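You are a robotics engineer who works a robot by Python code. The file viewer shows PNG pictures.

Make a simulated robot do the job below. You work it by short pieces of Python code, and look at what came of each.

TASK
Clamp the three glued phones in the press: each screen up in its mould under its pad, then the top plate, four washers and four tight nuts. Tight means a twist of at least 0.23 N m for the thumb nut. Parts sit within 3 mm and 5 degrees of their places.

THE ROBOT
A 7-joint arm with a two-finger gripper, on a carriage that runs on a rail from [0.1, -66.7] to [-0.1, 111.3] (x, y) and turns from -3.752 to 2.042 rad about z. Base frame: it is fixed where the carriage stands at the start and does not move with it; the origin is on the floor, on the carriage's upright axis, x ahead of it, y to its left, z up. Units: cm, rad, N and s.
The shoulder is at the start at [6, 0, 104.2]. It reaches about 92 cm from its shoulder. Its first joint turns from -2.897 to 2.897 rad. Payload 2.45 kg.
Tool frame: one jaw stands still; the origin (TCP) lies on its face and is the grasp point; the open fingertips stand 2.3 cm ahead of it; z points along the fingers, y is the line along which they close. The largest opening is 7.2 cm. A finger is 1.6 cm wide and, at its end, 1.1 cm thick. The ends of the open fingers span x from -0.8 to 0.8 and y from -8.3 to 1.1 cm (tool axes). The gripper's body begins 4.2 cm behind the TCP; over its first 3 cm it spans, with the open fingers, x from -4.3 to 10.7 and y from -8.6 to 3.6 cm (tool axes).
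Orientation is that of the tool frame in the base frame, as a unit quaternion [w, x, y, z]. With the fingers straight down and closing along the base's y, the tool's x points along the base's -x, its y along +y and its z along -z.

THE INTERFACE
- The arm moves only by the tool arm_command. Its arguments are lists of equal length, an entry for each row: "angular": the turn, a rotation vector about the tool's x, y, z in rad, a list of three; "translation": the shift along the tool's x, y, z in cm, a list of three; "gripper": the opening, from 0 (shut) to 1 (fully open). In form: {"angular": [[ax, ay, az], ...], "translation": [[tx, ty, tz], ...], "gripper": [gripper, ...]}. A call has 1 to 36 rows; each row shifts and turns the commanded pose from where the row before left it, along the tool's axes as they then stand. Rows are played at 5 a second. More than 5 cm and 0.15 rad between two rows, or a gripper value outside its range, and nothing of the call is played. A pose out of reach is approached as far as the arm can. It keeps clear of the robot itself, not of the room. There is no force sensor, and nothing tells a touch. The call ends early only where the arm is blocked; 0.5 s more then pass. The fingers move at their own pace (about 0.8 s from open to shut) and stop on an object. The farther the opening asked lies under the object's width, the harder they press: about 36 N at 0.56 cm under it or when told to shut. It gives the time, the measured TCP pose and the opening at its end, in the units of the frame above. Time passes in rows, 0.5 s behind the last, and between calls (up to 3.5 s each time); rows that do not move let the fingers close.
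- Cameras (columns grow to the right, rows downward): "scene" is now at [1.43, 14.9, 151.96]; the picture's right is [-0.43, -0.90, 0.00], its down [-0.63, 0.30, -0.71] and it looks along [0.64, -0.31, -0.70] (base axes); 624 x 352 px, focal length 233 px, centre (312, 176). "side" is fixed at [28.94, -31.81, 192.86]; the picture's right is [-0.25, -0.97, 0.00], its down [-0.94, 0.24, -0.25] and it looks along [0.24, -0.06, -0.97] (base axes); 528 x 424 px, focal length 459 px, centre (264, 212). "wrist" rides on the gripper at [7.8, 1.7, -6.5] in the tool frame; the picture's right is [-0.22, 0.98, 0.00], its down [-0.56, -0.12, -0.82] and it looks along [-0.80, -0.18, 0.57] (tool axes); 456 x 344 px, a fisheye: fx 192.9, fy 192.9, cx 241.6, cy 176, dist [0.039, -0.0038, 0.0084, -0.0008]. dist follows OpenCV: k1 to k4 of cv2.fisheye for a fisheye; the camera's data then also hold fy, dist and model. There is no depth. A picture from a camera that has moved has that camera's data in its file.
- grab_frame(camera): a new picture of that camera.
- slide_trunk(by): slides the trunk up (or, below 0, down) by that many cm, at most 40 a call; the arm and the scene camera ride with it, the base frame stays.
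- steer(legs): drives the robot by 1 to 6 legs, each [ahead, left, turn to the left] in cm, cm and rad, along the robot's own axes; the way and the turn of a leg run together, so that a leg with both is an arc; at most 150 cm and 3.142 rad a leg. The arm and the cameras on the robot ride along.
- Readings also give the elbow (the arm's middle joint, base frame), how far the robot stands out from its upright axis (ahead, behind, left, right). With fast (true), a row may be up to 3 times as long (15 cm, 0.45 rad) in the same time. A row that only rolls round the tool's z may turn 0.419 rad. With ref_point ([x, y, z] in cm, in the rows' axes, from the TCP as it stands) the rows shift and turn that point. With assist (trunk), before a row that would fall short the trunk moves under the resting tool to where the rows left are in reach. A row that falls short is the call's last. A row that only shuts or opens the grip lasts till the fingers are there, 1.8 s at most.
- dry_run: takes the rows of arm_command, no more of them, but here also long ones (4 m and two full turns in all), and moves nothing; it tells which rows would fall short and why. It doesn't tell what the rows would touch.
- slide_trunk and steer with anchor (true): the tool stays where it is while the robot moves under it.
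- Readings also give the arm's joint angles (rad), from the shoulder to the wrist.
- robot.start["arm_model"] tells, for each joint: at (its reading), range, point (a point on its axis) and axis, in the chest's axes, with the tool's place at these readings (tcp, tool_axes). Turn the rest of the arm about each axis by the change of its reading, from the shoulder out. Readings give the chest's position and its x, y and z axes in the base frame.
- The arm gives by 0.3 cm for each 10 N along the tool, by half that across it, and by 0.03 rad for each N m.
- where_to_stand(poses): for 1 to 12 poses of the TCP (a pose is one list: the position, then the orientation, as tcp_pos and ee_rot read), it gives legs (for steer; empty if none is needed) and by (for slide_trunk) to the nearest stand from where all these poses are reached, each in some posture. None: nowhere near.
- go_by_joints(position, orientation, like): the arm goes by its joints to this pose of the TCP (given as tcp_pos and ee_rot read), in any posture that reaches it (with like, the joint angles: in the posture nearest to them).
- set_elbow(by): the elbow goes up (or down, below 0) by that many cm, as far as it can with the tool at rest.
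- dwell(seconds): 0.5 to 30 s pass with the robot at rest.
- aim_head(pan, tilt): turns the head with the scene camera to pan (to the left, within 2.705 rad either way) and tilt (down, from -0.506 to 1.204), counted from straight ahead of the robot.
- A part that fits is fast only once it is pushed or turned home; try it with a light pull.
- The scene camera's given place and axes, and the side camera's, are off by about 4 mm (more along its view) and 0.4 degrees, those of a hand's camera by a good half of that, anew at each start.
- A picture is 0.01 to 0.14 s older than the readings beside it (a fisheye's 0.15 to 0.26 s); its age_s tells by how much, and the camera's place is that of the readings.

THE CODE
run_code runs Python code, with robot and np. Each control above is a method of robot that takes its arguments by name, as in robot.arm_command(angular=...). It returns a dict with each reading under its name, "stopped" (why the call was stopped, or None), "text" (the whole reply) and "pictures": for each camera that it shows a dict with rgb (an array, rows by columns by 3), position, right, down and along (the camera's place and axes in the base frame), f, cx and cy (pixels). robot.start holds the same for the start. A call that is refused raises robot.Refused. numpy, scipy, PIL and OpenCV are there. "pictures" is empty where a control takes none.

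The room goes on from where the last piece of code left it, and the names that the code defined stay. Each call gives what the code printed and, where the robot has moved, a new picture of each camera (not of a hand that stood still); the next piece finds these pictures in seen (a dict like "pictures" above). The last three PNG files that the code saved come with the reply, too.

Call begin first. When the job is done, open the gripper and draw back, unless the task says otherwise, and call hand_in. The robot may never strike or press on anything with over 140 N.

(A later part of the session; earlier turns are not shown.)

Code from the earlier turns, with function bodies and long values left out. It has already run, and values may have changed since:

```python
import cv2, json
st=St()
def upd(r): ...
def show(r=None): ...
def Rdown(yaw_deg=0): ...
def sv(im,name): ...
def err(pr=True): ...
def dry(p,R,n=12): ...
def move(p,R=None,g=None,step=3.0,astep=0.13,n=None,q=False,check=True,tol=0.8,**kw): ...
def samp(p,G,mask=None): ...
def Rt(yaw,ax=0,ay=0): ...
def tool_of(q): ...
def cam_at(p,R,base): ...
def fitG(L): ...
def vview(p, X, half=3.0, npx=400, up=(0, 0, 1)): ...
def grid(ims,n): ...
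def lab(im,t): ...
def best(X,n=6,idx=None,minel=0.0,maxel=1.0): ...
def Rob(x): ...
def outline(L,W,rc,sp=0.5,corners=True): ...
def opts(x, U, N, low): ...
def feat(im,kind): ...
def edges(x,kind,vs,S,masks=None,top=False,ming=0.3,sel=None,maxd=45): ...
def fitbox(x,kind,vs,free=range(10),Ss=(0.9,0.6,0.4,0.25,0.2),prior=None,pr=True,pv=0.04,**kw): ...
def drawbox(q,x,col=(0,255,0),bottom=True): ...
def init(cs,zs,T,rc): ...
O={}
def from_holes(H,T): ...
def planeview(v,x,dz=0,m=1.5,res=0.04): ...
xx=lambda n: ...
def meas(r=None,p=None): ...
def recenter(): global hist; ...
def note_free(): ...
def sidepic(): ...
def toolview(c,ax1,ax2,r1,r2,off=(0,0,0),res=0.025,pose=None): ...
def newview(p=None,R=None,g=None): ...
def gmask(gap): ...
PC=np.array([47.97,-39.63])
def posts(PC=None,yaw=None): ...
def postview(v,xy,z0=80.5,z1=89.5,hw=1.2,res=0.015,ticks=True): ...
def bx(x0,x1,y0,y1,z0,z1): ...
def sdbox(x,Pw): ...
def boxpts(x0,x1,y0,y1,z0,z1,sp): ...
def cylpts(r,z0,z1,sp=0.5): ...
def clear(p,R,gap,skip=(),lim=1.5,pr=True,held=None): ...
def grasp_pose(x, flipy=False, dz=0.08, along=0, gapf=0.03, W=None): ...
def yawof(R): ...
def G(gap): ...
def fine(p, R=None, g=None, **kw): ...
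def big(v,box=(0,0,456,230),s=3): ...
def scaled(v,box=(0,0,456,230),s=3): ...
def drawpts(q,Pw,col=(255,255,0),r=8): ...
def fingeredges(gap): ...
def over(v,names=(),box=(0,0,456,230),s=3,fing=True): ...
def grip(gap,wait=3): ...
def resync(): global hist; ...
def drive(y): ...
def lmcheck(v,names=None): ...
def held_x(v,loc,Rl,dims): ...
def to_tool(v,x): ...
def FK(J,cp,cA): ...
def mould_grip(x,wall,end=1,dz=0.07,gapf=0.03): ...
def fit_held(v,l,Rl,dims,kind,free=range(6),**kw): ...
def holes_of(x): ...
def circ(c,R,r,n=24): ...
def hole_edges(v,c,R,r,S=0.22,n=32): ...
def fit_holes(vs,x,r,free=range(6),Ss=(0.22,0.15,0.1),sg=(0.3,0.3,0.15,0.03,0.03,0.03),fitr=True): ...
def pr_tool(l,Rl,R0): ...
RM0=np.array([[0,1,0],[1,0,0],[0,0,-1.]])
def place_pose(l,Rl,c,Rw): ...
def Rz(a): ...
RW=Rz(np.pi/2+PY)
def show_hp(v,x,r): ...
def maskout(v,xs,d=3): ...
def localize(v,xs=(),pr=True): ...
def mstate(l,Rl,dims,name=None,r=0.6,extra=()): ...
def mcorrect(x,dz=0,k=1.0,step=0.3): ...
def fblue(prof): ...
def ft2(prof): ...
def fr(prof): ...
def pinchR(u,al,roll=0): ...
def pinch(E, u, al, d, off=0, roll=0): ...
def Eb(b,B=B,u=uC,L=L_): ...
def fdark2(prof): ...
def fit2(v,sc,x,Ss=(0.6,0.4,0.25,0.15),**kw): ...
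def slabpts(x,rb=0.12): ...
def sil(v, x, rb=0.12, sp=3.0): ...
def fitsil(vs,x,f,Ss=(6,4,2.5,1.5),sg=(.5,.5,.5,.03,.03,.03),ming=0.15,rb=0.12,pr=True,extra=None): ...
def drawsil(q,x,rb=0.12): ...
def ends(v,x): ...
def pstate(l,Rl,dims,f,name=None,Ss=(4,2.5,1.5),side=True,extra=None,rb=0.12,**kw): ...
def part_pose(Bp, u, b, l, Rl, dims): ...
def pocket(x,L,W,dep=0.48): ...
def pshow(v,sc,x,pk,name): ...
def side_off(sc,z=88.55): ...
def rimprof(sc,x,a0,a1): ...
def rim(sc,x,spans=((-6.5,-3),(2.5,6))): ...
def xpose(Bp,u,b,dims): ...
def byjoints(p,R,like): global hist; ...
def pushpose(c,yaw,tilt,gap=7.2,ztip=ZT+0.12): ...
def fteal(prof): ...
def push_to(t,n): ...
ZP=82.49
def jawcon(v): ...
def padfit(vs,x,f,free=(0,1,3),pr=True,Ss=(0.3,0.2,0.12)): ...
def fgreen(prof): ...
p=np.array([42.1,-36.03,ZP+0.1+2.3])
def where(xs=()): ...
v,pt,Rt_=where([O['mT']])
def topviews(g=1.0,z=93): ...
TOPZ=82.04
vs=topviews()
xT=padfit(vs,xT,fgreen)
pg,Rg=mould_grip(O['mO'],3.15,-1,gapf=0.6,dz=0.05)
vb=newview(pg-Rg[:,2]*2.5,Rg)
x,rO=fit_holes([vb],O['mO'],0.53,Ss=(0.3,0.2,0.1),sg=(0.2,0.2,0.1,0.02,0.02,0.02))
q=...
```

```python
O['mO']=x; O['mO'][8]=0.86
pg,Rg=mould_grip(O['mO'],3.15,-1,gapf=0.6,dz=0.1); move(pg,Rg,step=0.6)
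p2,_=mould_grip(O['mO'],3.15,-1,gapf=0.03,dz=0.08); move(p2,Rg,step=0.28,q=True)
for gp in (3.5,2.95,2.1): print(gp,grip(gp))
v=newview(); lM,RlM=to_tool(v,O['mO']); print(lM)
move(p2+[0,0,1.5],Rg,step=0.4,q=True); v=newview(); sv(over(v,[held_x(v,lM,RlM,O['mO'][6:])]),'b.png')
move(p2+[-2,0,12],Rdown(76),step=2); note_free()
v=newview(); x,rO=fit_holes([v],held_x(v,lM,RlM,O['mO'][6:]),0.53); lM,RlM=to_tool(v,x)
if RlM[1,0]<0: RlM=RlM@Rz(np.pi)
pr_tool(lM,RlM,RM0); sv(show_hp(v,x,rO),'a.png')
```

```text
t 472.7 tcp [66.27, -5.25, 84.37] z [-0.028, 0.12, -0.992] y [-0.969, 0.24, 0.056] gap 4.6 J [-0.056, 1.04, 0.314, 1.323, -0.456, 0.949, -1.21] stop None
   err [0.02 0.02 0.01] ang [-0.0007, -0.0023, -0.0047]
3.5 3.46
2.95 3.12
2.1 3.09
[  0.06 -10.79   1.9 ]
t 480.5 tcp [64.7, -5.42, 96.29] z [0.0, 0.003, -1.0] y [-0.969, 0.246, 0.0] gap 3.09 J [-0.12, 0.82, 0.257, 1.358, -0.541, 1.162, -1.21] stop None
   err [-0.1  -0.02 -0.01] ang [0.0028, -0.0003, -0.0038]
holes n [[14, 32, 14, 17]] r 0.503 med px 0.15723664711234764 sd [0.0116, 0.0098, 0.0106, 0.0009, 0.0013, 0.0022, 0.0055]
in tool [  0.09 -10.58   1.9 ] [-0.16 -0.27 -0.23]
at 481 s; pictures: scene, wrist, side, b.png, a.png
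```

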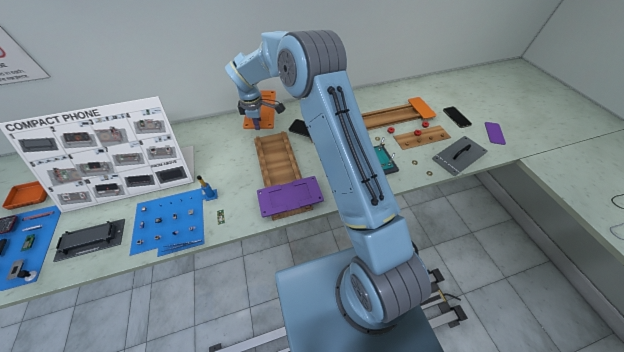

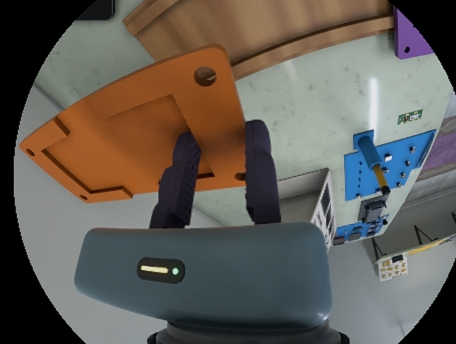

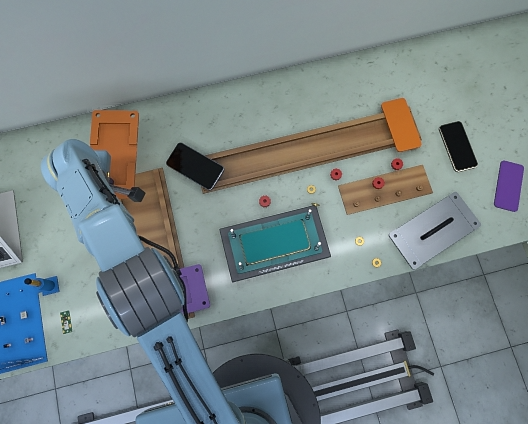

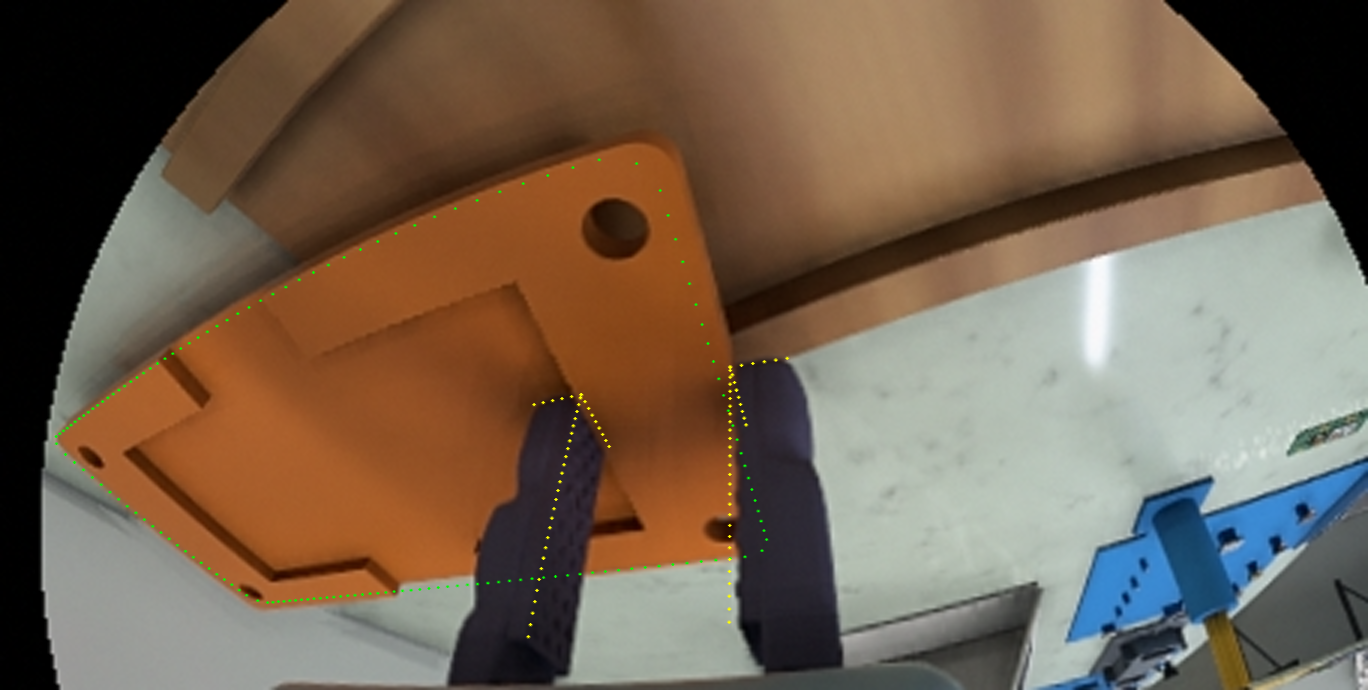

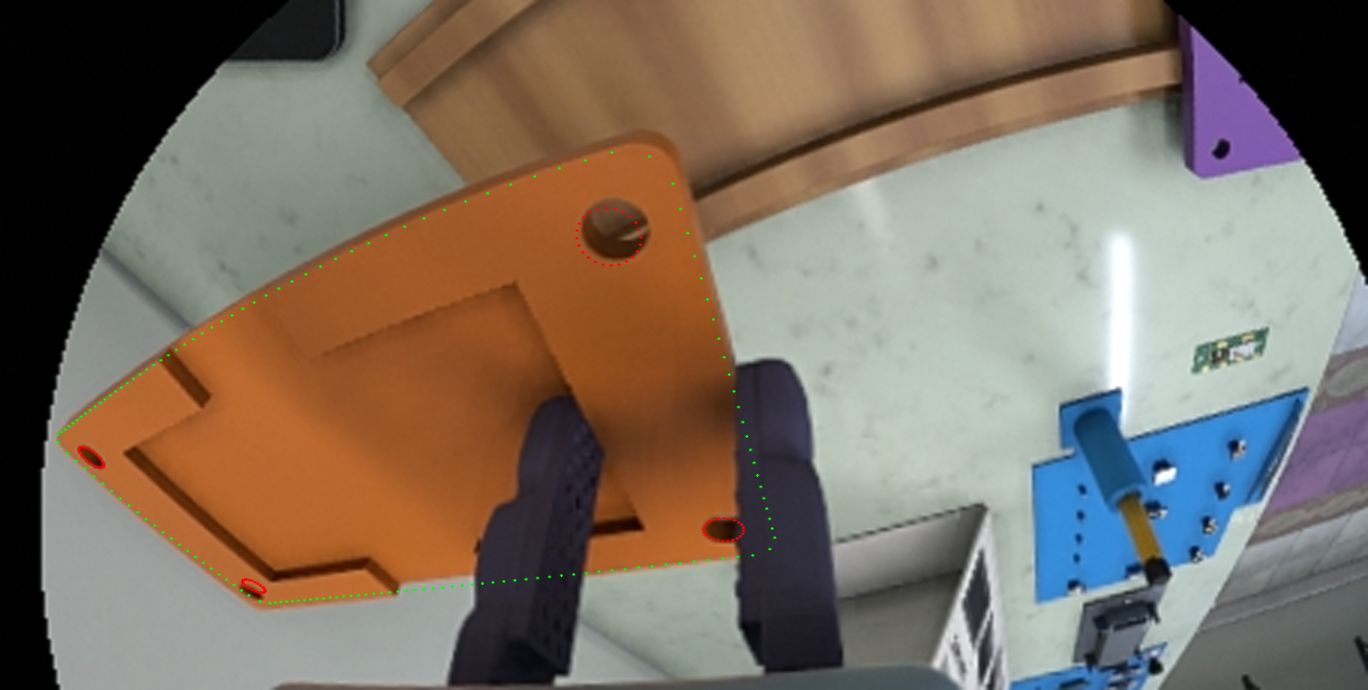

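```python
def hold_holes(v,l,Rl,dims,r):
    x=held_x(v,l,Rl,dims)
    for k in range(2): x,r_=fit_holes([v],x,r,Ss=(0.42,0.3,0.2,0.12) if k==0 else (0.15,0.1),fitr=(k==1),sg=(0.4,0.3,0.2,0.04,0.04,0.04))
    l,Rl=to_tool(v,x); pr_tool(l,Rl,RM0); return l,Rl,x,r_
lM,RlM,x,rO=hold_holes(v,lM+[0.1,0.05,0],RlM,O['mO'][6:],0.53); sv(show_hp(v,x,rO),'a.png')
```

```text
holes n [[31, 6, 32, 14]] r 0.524 med px 0.06358318449494732 sd [0.0097, 0.0057, 0.011, 0.0006, 0.001, 0.0021, 0.0015]
holes n [[32, 5, 32, 13]] r 0.525 med px 0.05783838355819228 sd [0.0097, 0.0058, 0.0105, 0.0006, 0.001, 0.0021, 0.0022]
in tool [  0.15 -10.43   1.88] [ 0.04 -0.23 -0.41]
at 481 s; pictures: a.png
```

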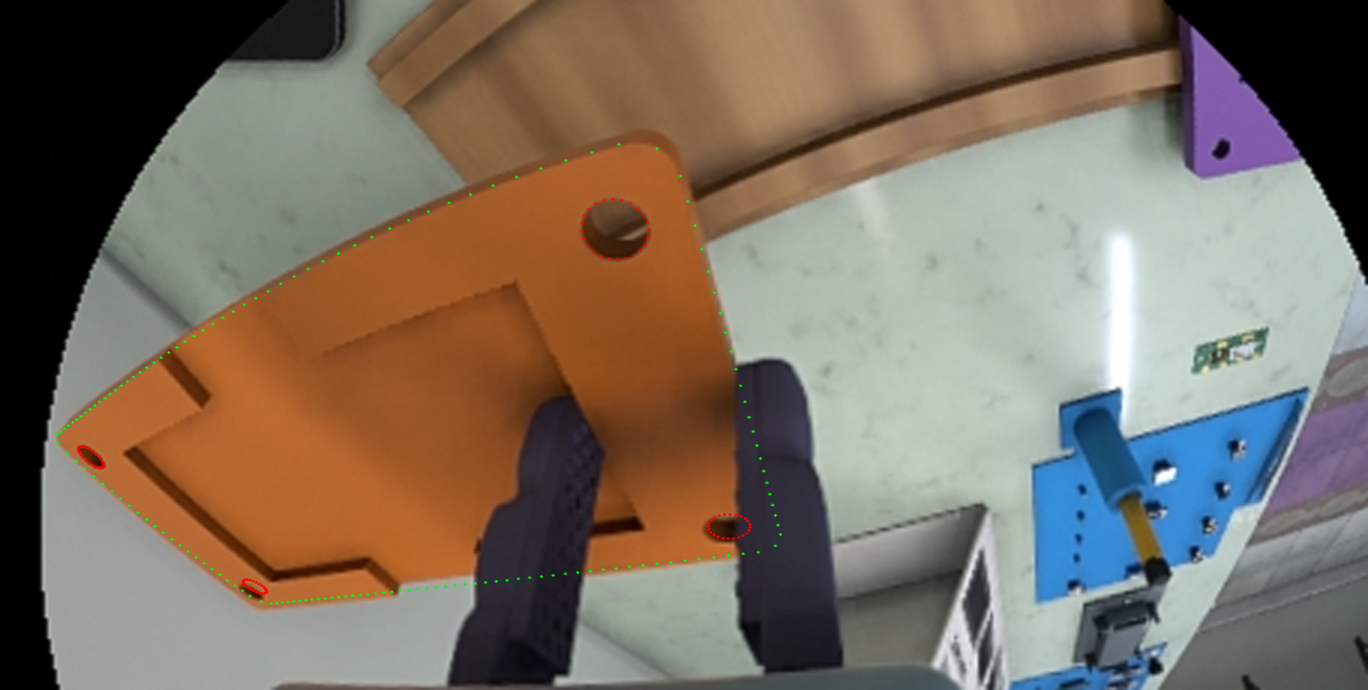

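```python
def forange(prof): return np.clip((prof[...,0]-prof[...,2])/(prof.mean(-1)+25),-0.1,1.3)
def fpurple(prof): return np.clip(((prof[...,0]+prof[...,2])/2-prof[...,1])/(prof.mean(-1)+25)*2.5,-0.1,1.3)
def hold_holes(v,l,Rl,dims,r,f):
    x=fitsil([v],held_x(v,l,Rl,dims),f,Ss=(6,4,2.5,1.5),sg=(.3,.3,.3,.04,.04,.04),rb=0.02)
    x,r_=fit_holes([v],x,r,Ss=(0.25,0.18,0.12,0.1),sg=(0.4,0.3,0.2,0.04,0.04,0.04))
    l,Rl=to_tool(v,x); pr_tool(l,Rl,RM0); return l,Rl,x,r_
lM,RlM,x,rO=hold_holes(v,lM,RlM,O['mO'][6:],0.53,forange); sv(show_hp(v,x,rO),'a.png')
```

```text
sil c [74.95 -8.06 94.37] ypr [166.03   0.67  -1.91] n [145] med 0.11
holes n [[32, 13, 32, 32]] r 0.535 med px 0.0752142291082179 sd [0.0063, 0.0051, 0.0071, 0.0004, 0.0007, 0.0012, 0.002]
in tool [  0.09 -10.53   1.89] [ 0.75 -2.18 -0.13]
at 481 s; pictures: a.png
```

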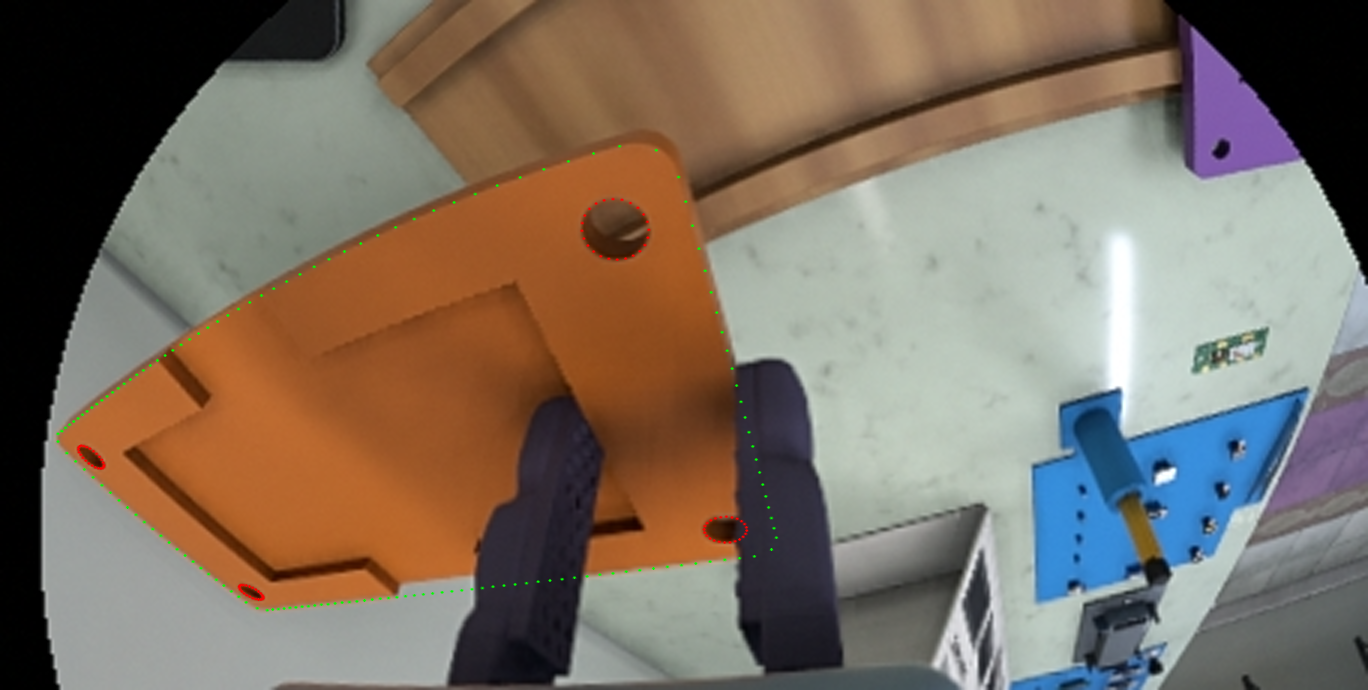

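```python
DM=O['mO'][6:]
p,R=place_pose(lM,RlM,[*PC,88.55+0.86+1.0],RW)
move([56,-18,97],Rdown(35),step=2.5,astep=0.1,q=True); move(p+[0,0,3],R,step=2.5,astep=0.1); note_free()
v=newview(p,R); note_free(); lM,RlM,x,rO=hold_holes(v,lM,RlM,DM,0.535,forange)
STK=lambda:np.r_[PC,TOPZ,np.pi/2,0,0,21.2,10.6,TOPZ-81.16,0.7]
v,x=mstate(lM,RlM,DM,extra=[STK()])
mcorrect(x,-0.7); v,x=mstate(lM,RlM,DM,extra=[STK()])
mcorrect(x,0,k=0.6); v,x=mstate(lM,RlM,DM,'a.png',rO,extra=[STK()])
```

```text
t 484.8 tcp [48.16, -29.07, 95.53] z [-0.038, 0.014, -0.999] y [0.002, 1.0, 0.014] gap 3.09 J [0.14, 0.48, -0.052, 2.068, -0.136, 0.737, -0.412] stop None
   err [0.   0.06 0.1 ] ang [0.0009, -0.0001, 0.0003]
sil c [ 47.81 -39.57  90.49] ypr [90.3   0.15 -0.6 ] n [150] med 0.22
holes n [[32, 13, 32, 32]] r 0.533 med px 0.05782397397479677 sd [0.0057, 0.0055, 0.0072, 0.0004, 0.0007, 0.0011, 0.002]
in tool [  0.09 -10.54   1.89] [ 0.75 -2.22 -0.13]
   loc shift [ 0.06 -0.07 -0.04] [ 0.05 -0.03 -0.06]
   held c [ 47.82 -39.63  90.46] ypr [90.06 -0.09 -0.14] hole-post [[-0.16, -0.0], [-0.16, 0.0], [-0.14, -0.0], [-0.14, 0.0]] zerr 0.05
   loc shift [-0.05  0.01  0.03] [ 0.05 -0.02  0.01]
   held c [ 48.14 -39.67  89.76] ypr [90.07 -0.05 -0.11] hole-post [[0.16, -0.04], [0.16, -0.03], [0.18, -0.04], [0.18, -0.03]] zerr 0.06
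   loc shift [-0.1  -0.05  0.05] [ 0.05 -0.02 -0.05]
   held c [ 47.98 -39.62  89.79] ypr [90.05 -0.05 -0.1 ] hole-post [[-0.0, 0.01], [-0.0, 0.02], [0.01, 0.01], [0.01, 0.02]] zerr 0.09
at 489 s; pictures: scene, wrist, side, a.png
```

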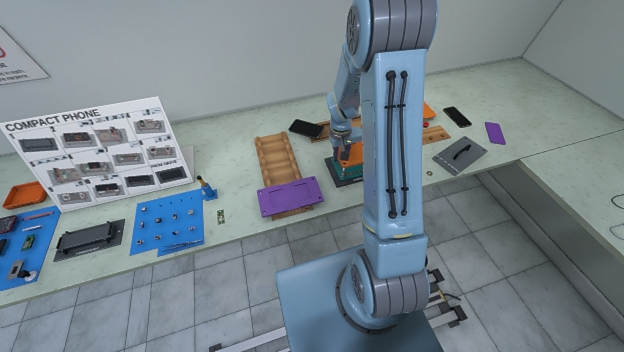

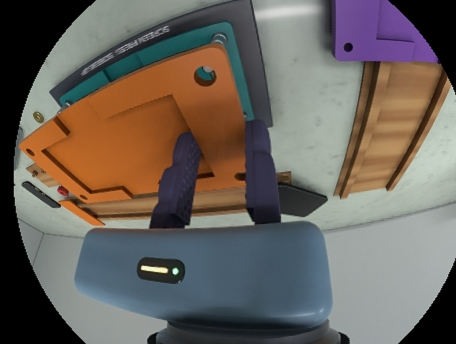

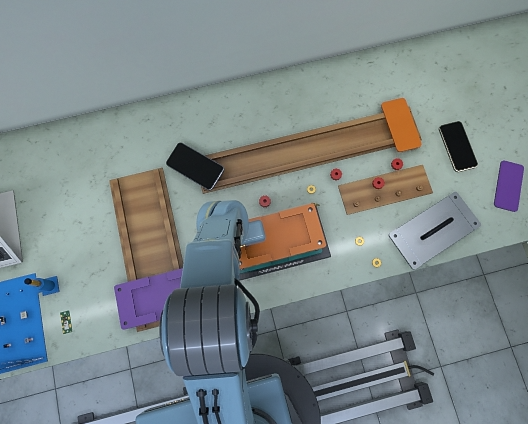

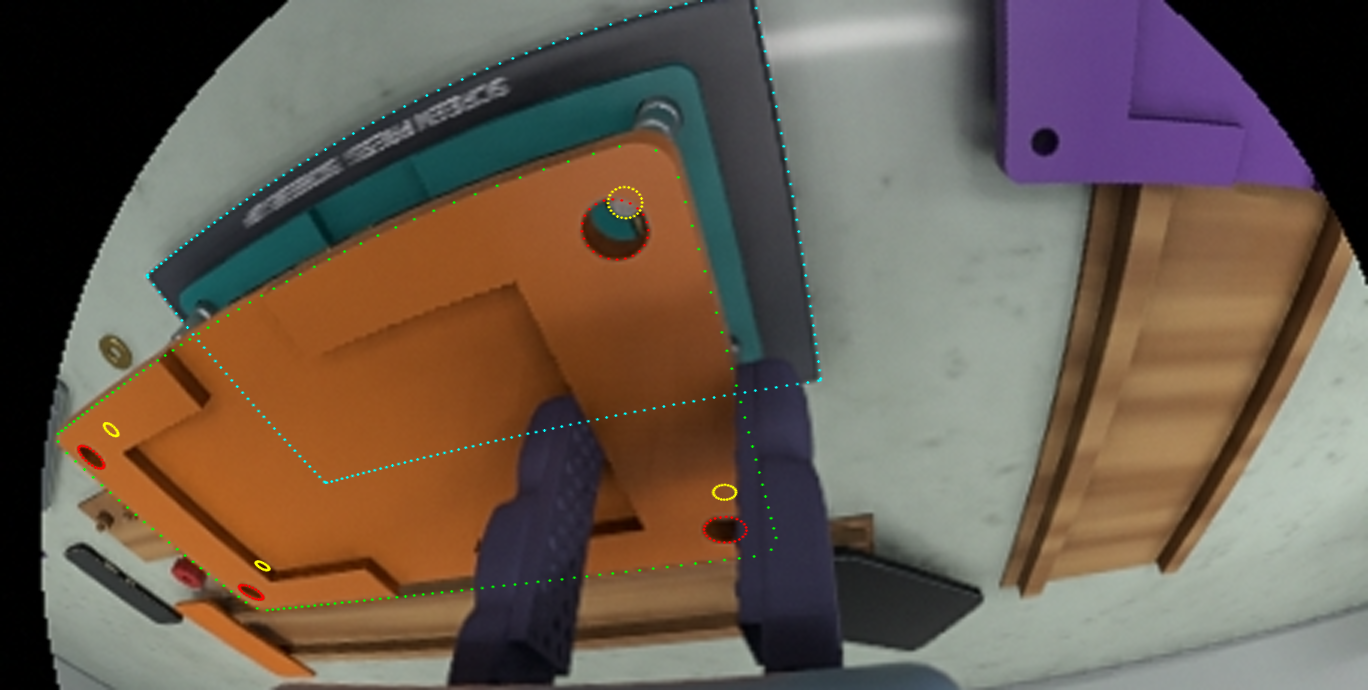

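```python
move(st.cp+[0,0,-0.7],step=0.18,q=True); v,x=mstate(lM,RlM,DM,extra=[STK()])
mcorrect(x,-0.8,k=0.5,step=0.27); v,x=mstate(lM,RlM,DM,'a.png',rO,extra=[STK()])
```

```text
loc shift [-0.02 -0.08 -0.  ] [ 0.08 -0.04 -0.07]
   held c [ 47.96 -39.55  89.04] ypr [90.03 -0.05 -0.1 ] hole-post [[-0.02, 0.08], [-0.02, 0.08], [-0.01, 0.08], [-0.01, 0.08]] zerr 0.05
   loc shift [ 0.06 -0.05 -0.01] [ 0.04 -0.03 -0.05]
   held c [ 48.03 -39.7   88.29] ypr [90.05  0.23  0.02] hole-post [[0.05, -0.07], [0.05, -0.06], [0.06, -0.07], [0.06, -0.06]] zerr 0.05
at 492 s; pictures: scene, wrist, side, a.png
```

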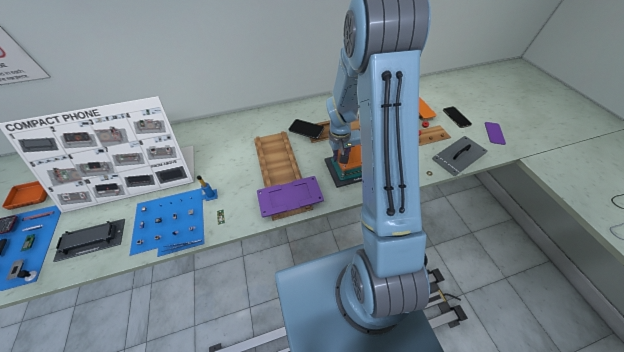

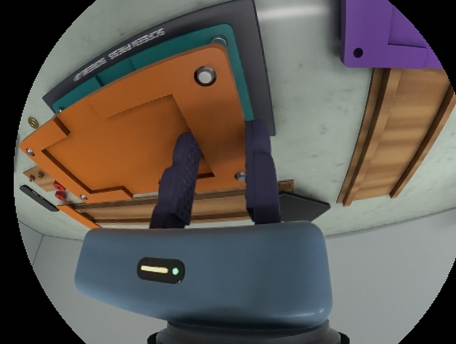

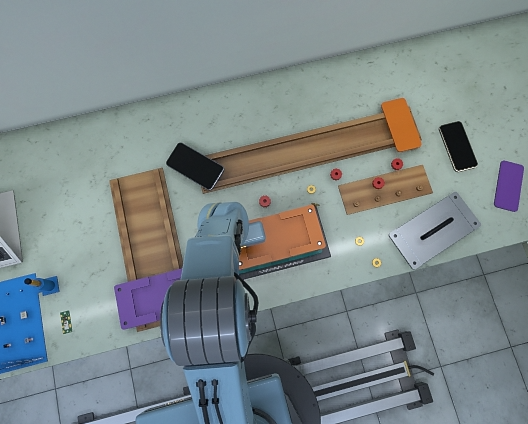

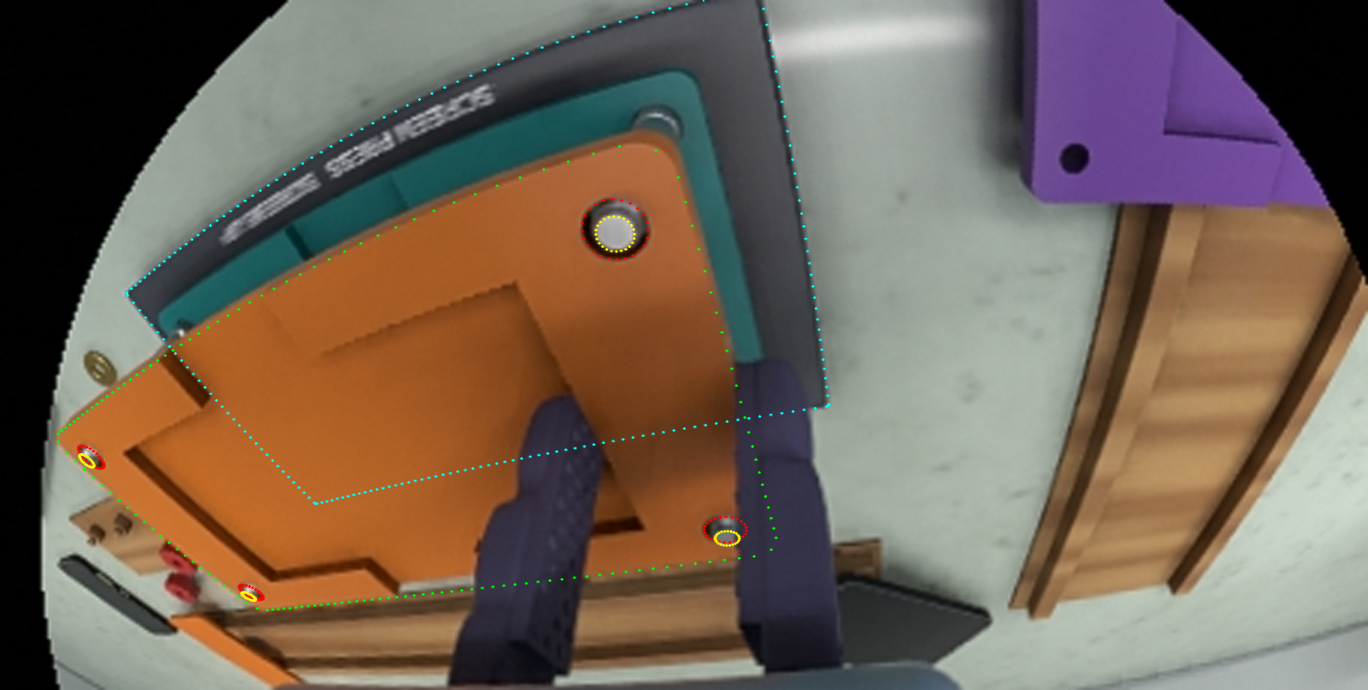

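```python
mcorrect(x,-1.6,k=0.5,step=0.5); v,x=mstate(lM,RlM,DM,extra=[STK()])
mcorrect(x,-1.4,k=0.5,step=0.4); v,x=mstate(lM,RlM,DM,extra=[STK()])
mcorrect(x,-0.7,k=0.5,step=0.18); v,x=mstate(lM,RlM,DM,'b.png',rO,extra=[STK()])
if x[2]<84.8:
    mcorrect(x,83.85-x[2],k=0.3,step=0.2); v,x=mstate(lM,RlM,DM,'a.png',rO,extra=[STK()]); err()
```

```text
loc shift [-0.04  0.02  0.03] [ 0.05 -0.02 -0.08]
   held c [ 47.94 -39.6   86.69] ypr [90.04  0.25  0.03] hole-post [[-0.04, 0.03], [-0.04, 0.03], [-0.03, 0.03], [-0.03, 0.03]] zerr 0.03
   loc shift [-0.03  0.04  0.02] [ 0.08 -0.04 -0.14]
   held c [ 48.05 -39.59  85.33] ypr [90.09 -0.01  0.01] hole-post [[0.07, 0.03], [0.07, 0.04], [0.1, 0.03], [0.1, 0.04]] zerr 0.09
   loc shift [-0.09 -0.07 -0.01] [ 0.07 -0.04 -0.09]
   held c [ 47.98 -39.65  84.56] ypr [90.06 -0.09  0.01] hole-post [[-0.0, -0.02], [-0.0, -0.01], [0.02, -0.02], [0.02, -0.01]] zerr 0.03
   loc shift [-0.05  0.02  0.01] [ 0.06 -0.03 -0.08]
   held c [ 47.97 -39.66  83.84] ypr [90.04 -0.07  0.01] hole-post [[-0.01, -0.03], [-0.01, -0.02], [0.0, -0.03], [0.0, -0.02]] zerr 0.03
   err [ 0.13 -0.04  0.01] ang [0.0, -0.0022, 0.0064]
at 499 s; pictures: scene, wrist, side, b.png, a.png
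```

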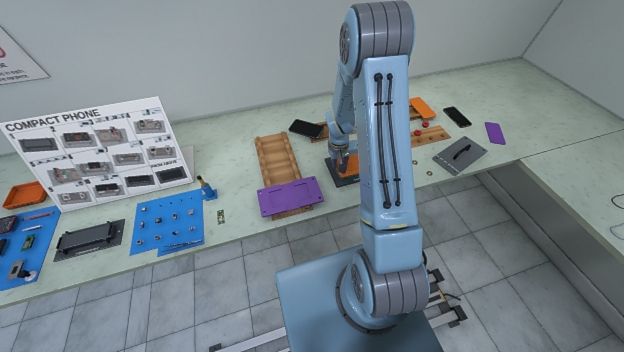

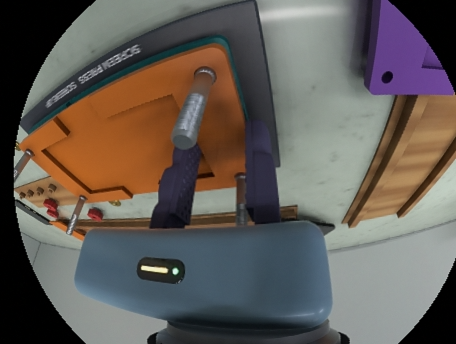

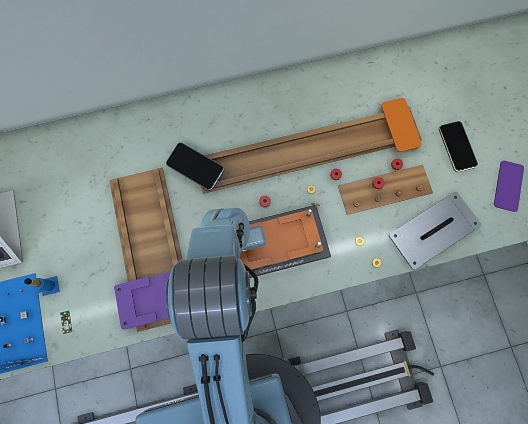

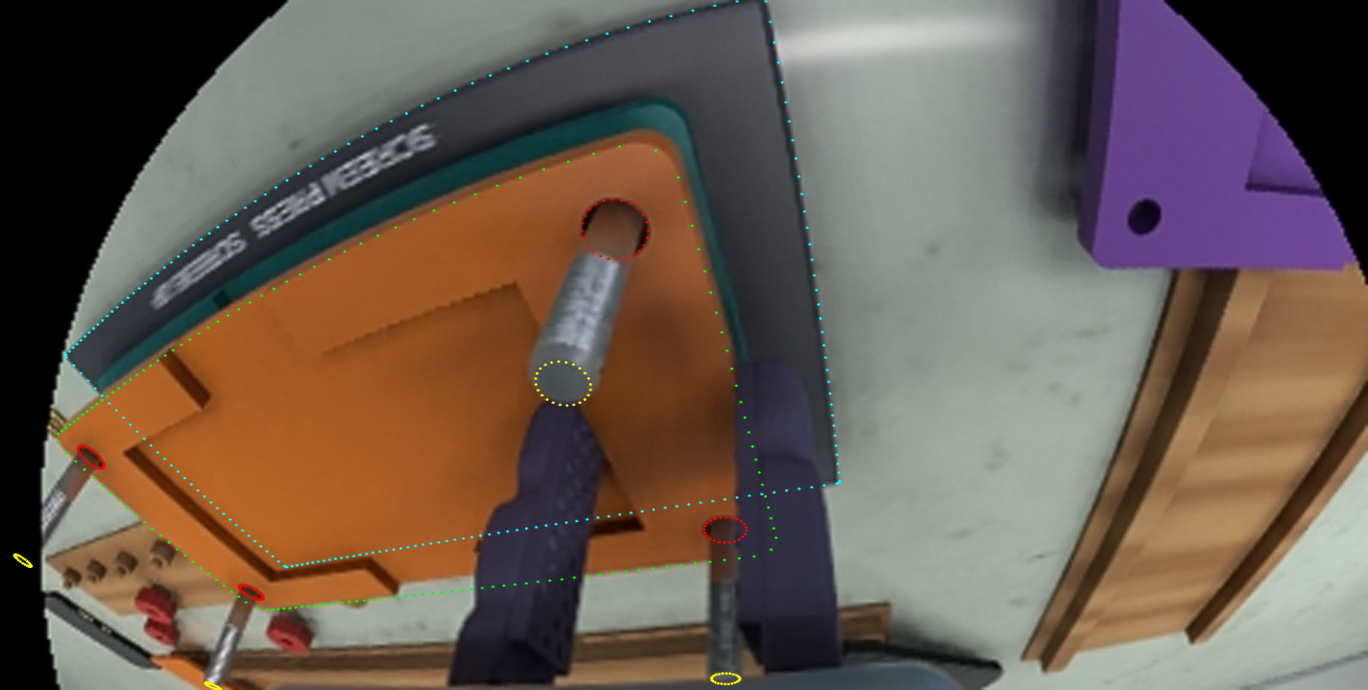

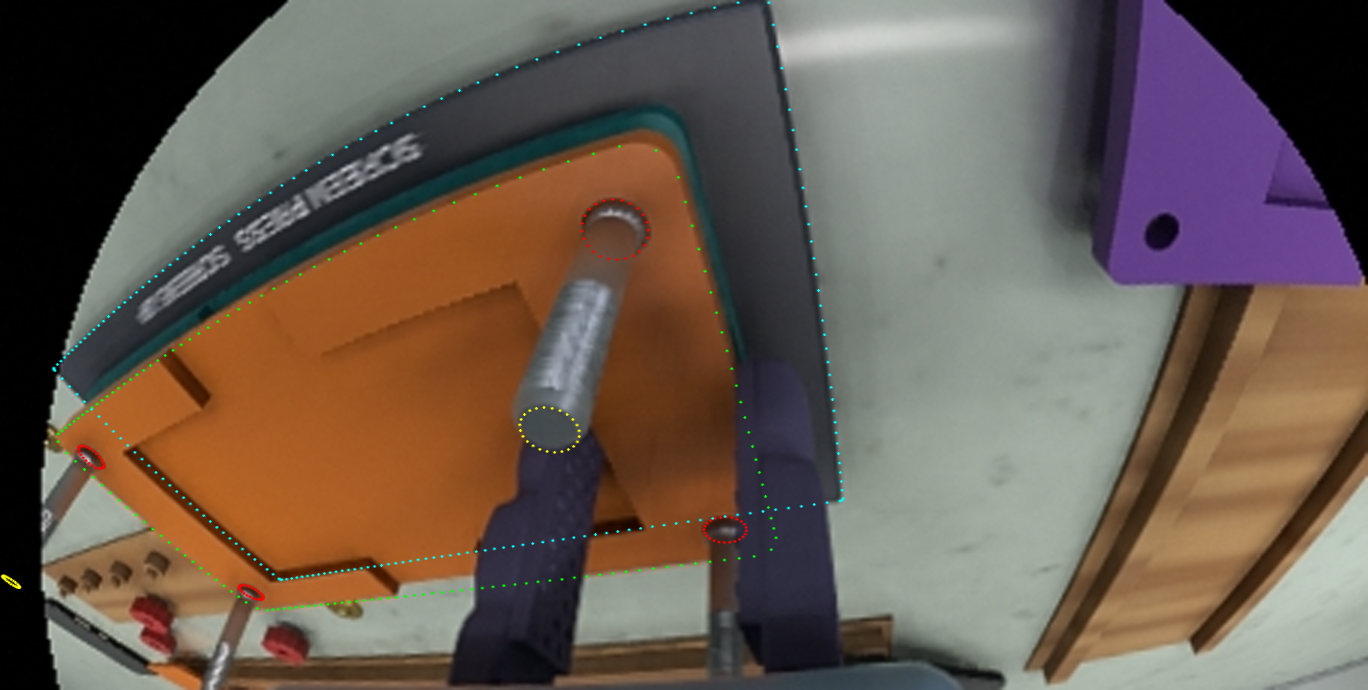

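```python
move(st.cp+[0,0,-0.08],n=1,q=True); print(grip(4.3)); move(st.cp+[0,0.4,0.15],step=0.4,q=True); move(st.cp+[0,0,9],step=2,q=True)
TOPZ=83.75; vs=topviews(g=1.0,z=94)
x=np.r_[PC,83.75,np.pi/2,0,0,21.2,10.6,0.86,0.7]
x=fitbox(x,forange,vs,free=range(6),Ss=(0.25,0.15),pv=0.02,sel=lambda U,N:~((abs(U[:,1])==1)&(abs(U[:,0])<0.3))); O['mO']=x
sv(grid([planeview(q_,np.r_[x[:6],17,9,0,0],res=0.02,m=0.5) for q_ in vs],1),'a.png')
```

```text
4.28
c [ 47.95 -39.61  83.82] ypr [90.04 -0.15 -0.82] LWT rc [21.2  10.6   0.86  0.7 ] n 192 views 3 med 0.18 inl 0.82
at 513 s; pictures: scene, wrist, side, a.png
```

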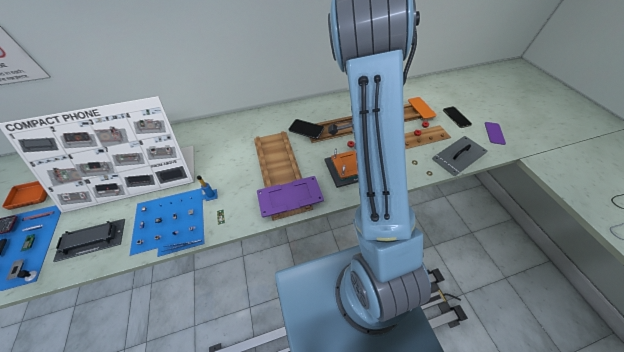

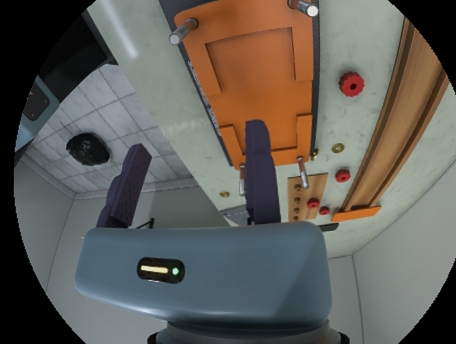

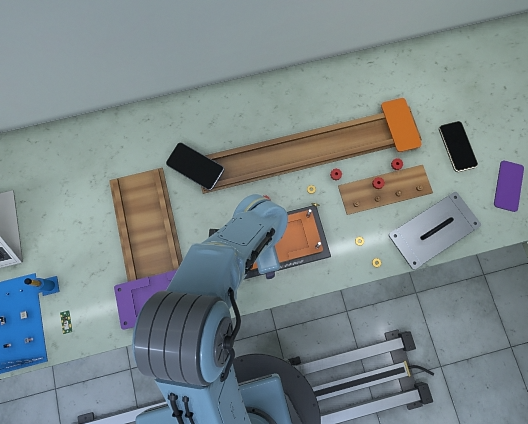

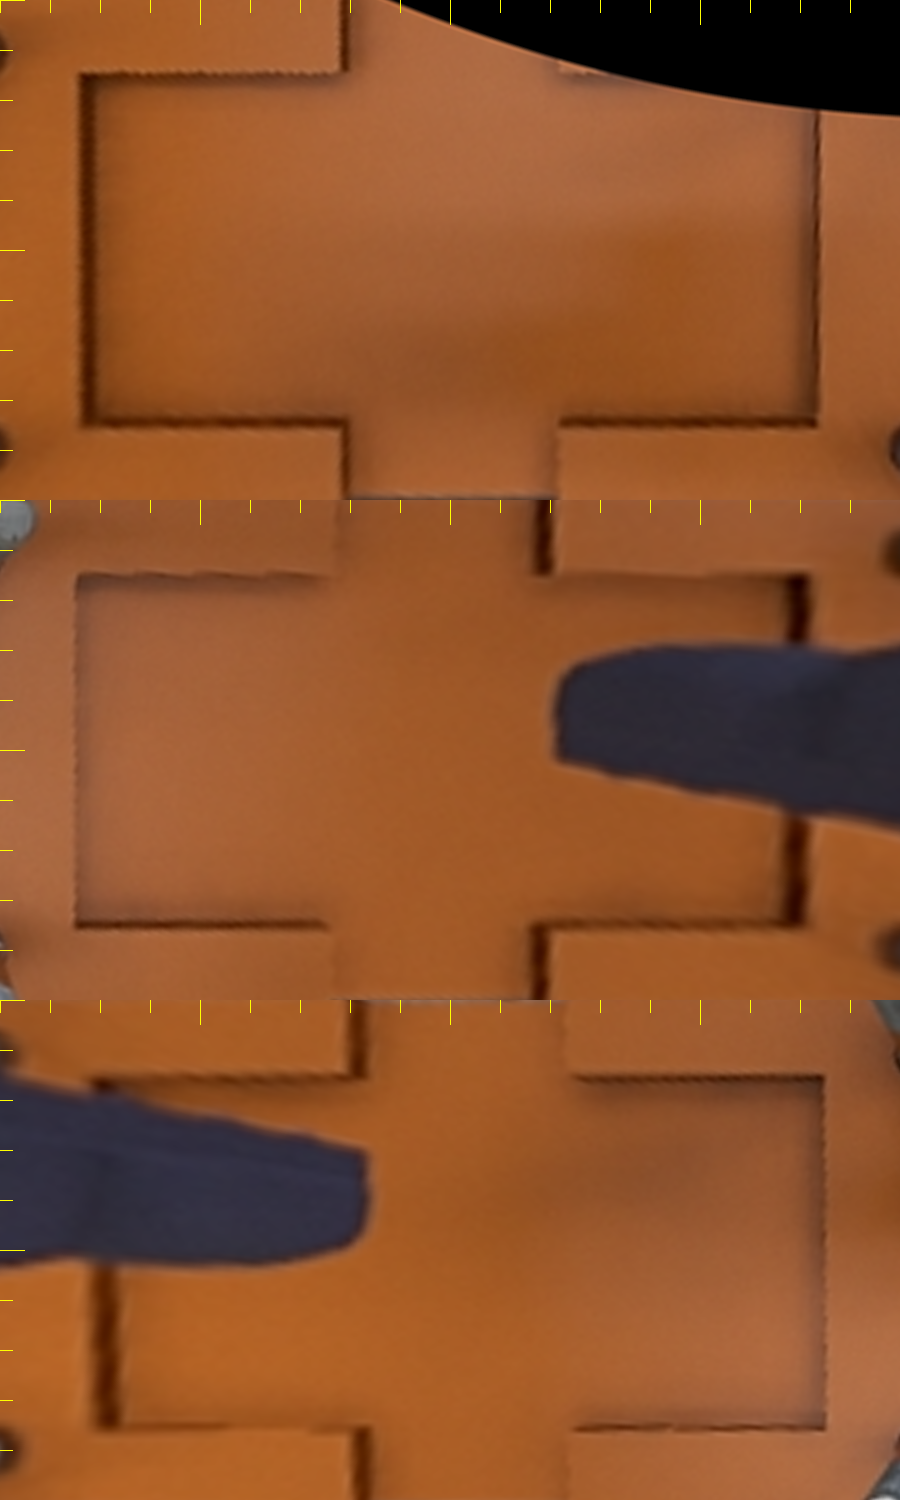

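```python
O['mO'][2]=83.58; O['mO'][4:6]=0; TOPZ=83.58
move([40,-40,96],Rt(0,0,-10),g=0.0,q=True)
Rl_=Rt(0,0,-30); p=np.array([37.5,-47.5,83.6]); clear(p,Rl_,0.0,lim=2); print(dry(p,Rl_))
v=newview(p,Rl_); note_free(); print(v['position']); v=localize(v,[STK()])
def elev(v,xp,res=0.02,z0=80,z1=89.5,y0=-52,y1=-27):
    ys=np.arange(y1,y0,-res); zs=np.arange(z1,z0,-res); Zg,Yg=np.meshgrid(zs,ys,indexing='ij')
    im=samp(v,np.stack([np.full_like(Zg,xp),Yg,Zg],-1)).copy()
    for z in np.arange(np.ceil(z0),z1,0.5):
        w_=int(round((z1-z)/res)); 
        for u in range(0,im.shape[1],100): cv2.line(im,(u,w_),(u+(10 if z%1==0 else 4),w_),(255,255,0),1)
        if z%1==0: cv2.putText(im,'%d'%z,(12,w_+4),0,0.4,(255,255,0),1)
    return im
sv(np.vstack([elev(v,PC[0]-5.3,z1=86),elev(v,PC[0]-3.7,z1=86)]),'a.png')
```

```text
clear: [(1.2, 'fix', 'table'), (1.2, 'mov', 'table')]
every row is in reach
[ 27.84 -45.79  85.4 ]
   loc shift [ 0.03  0.07 -0.05] [-0.03 -0.    0.02]
at 518 s; pictures: scene, wrist, side, a.png
```

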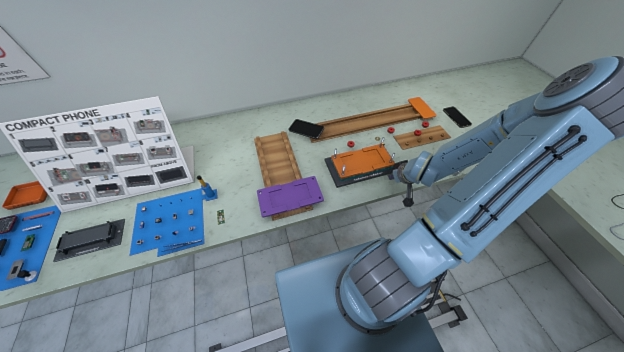

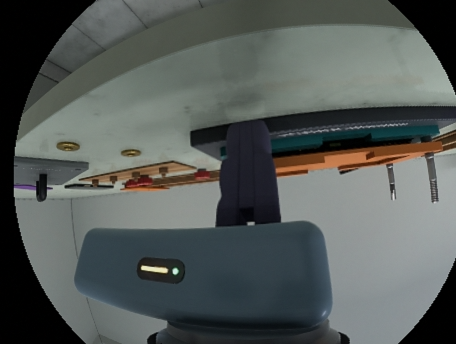

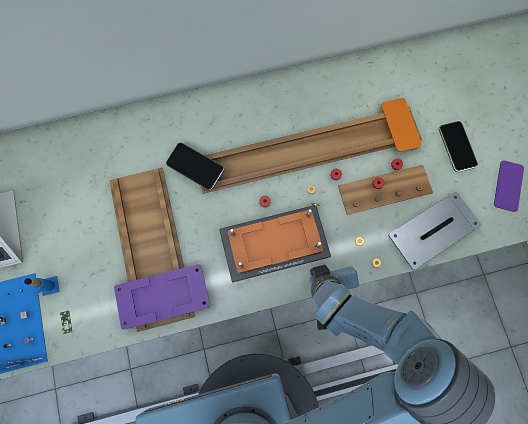

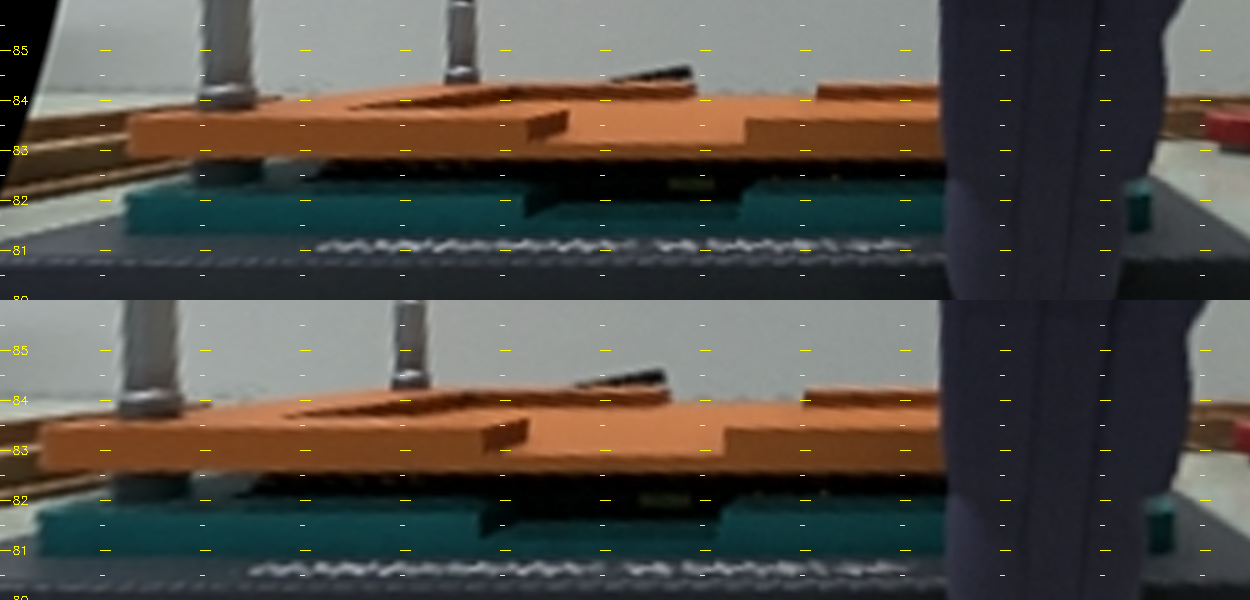

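```python
move([40,-42,98],Rt(0,0,-10),q=True); move([52,-30,100],Rdown(20),g=1.0,q=True); r=upd(robot.set_elbow(by=10)); note_free(); show()
DB=[14.6,6.95,0.8,1.0]; O['phB'][6:]=DB
pg,Rg=grasp_pose(O['phB'],1,dz=0.15,gapf=0.12); print(pg,yawof(Rg),Rg[:,2]); clear(pg,Rg,7.2)
va=newview(pg+[2,2,8],Rg); note_free(); vb=newview(pg-Rg[:,2]*2.0,Rg); note_free(); err()
def fphone(prof): return 1-np.clip((prof.mean(-1)-45)/70,0,1.1)
x=fitsil([vb],O['phB'],fphone,Ss=(5,3,2,1.5),sg=(.2,.2,.2,.02,.02,.02)); RG0=np.diag([1,-1,-1.]); l,Rl=to_tool(vb,x); pr_tool(l,Rl,RG0)
sv(drawsil(scaled(vb),x),'a.png')
```

```text
t 521.9 tcp [52.18, -30.05, 100.14] z [0.0, 0.0, -1.0] y [-0.341, 0.94, 0.0] gap 7.2 J [0.271, 0.461, 0.117, 1.906, -0.316, 0.909, -0.689] stop None
[ 69.74 -21.76  83.13] 43.474129323313164 [-0.   -0.2  -0.98]
clear: [(0.12, 'fix', 'phB'), (0.13, 'mov', 'phB'), (0.51, 'mov', 'railB'), (0.59, 'fix', 'table'), (1.4, 'mov', 'rackbase')]
   err [ 0.08  0.01 -0.1 ] ang [0.0004, 0.0074, -0.002]
sil c [ 72.11 -24.67  82.18] ypr [-138.07   -8.8    10.02] n [134] med 0.16
in tool [ 0.05 -3.56  3.41] [1.77 0.77 0.15]
at 526 s; pictures: scene, wrist, side, a.png
```

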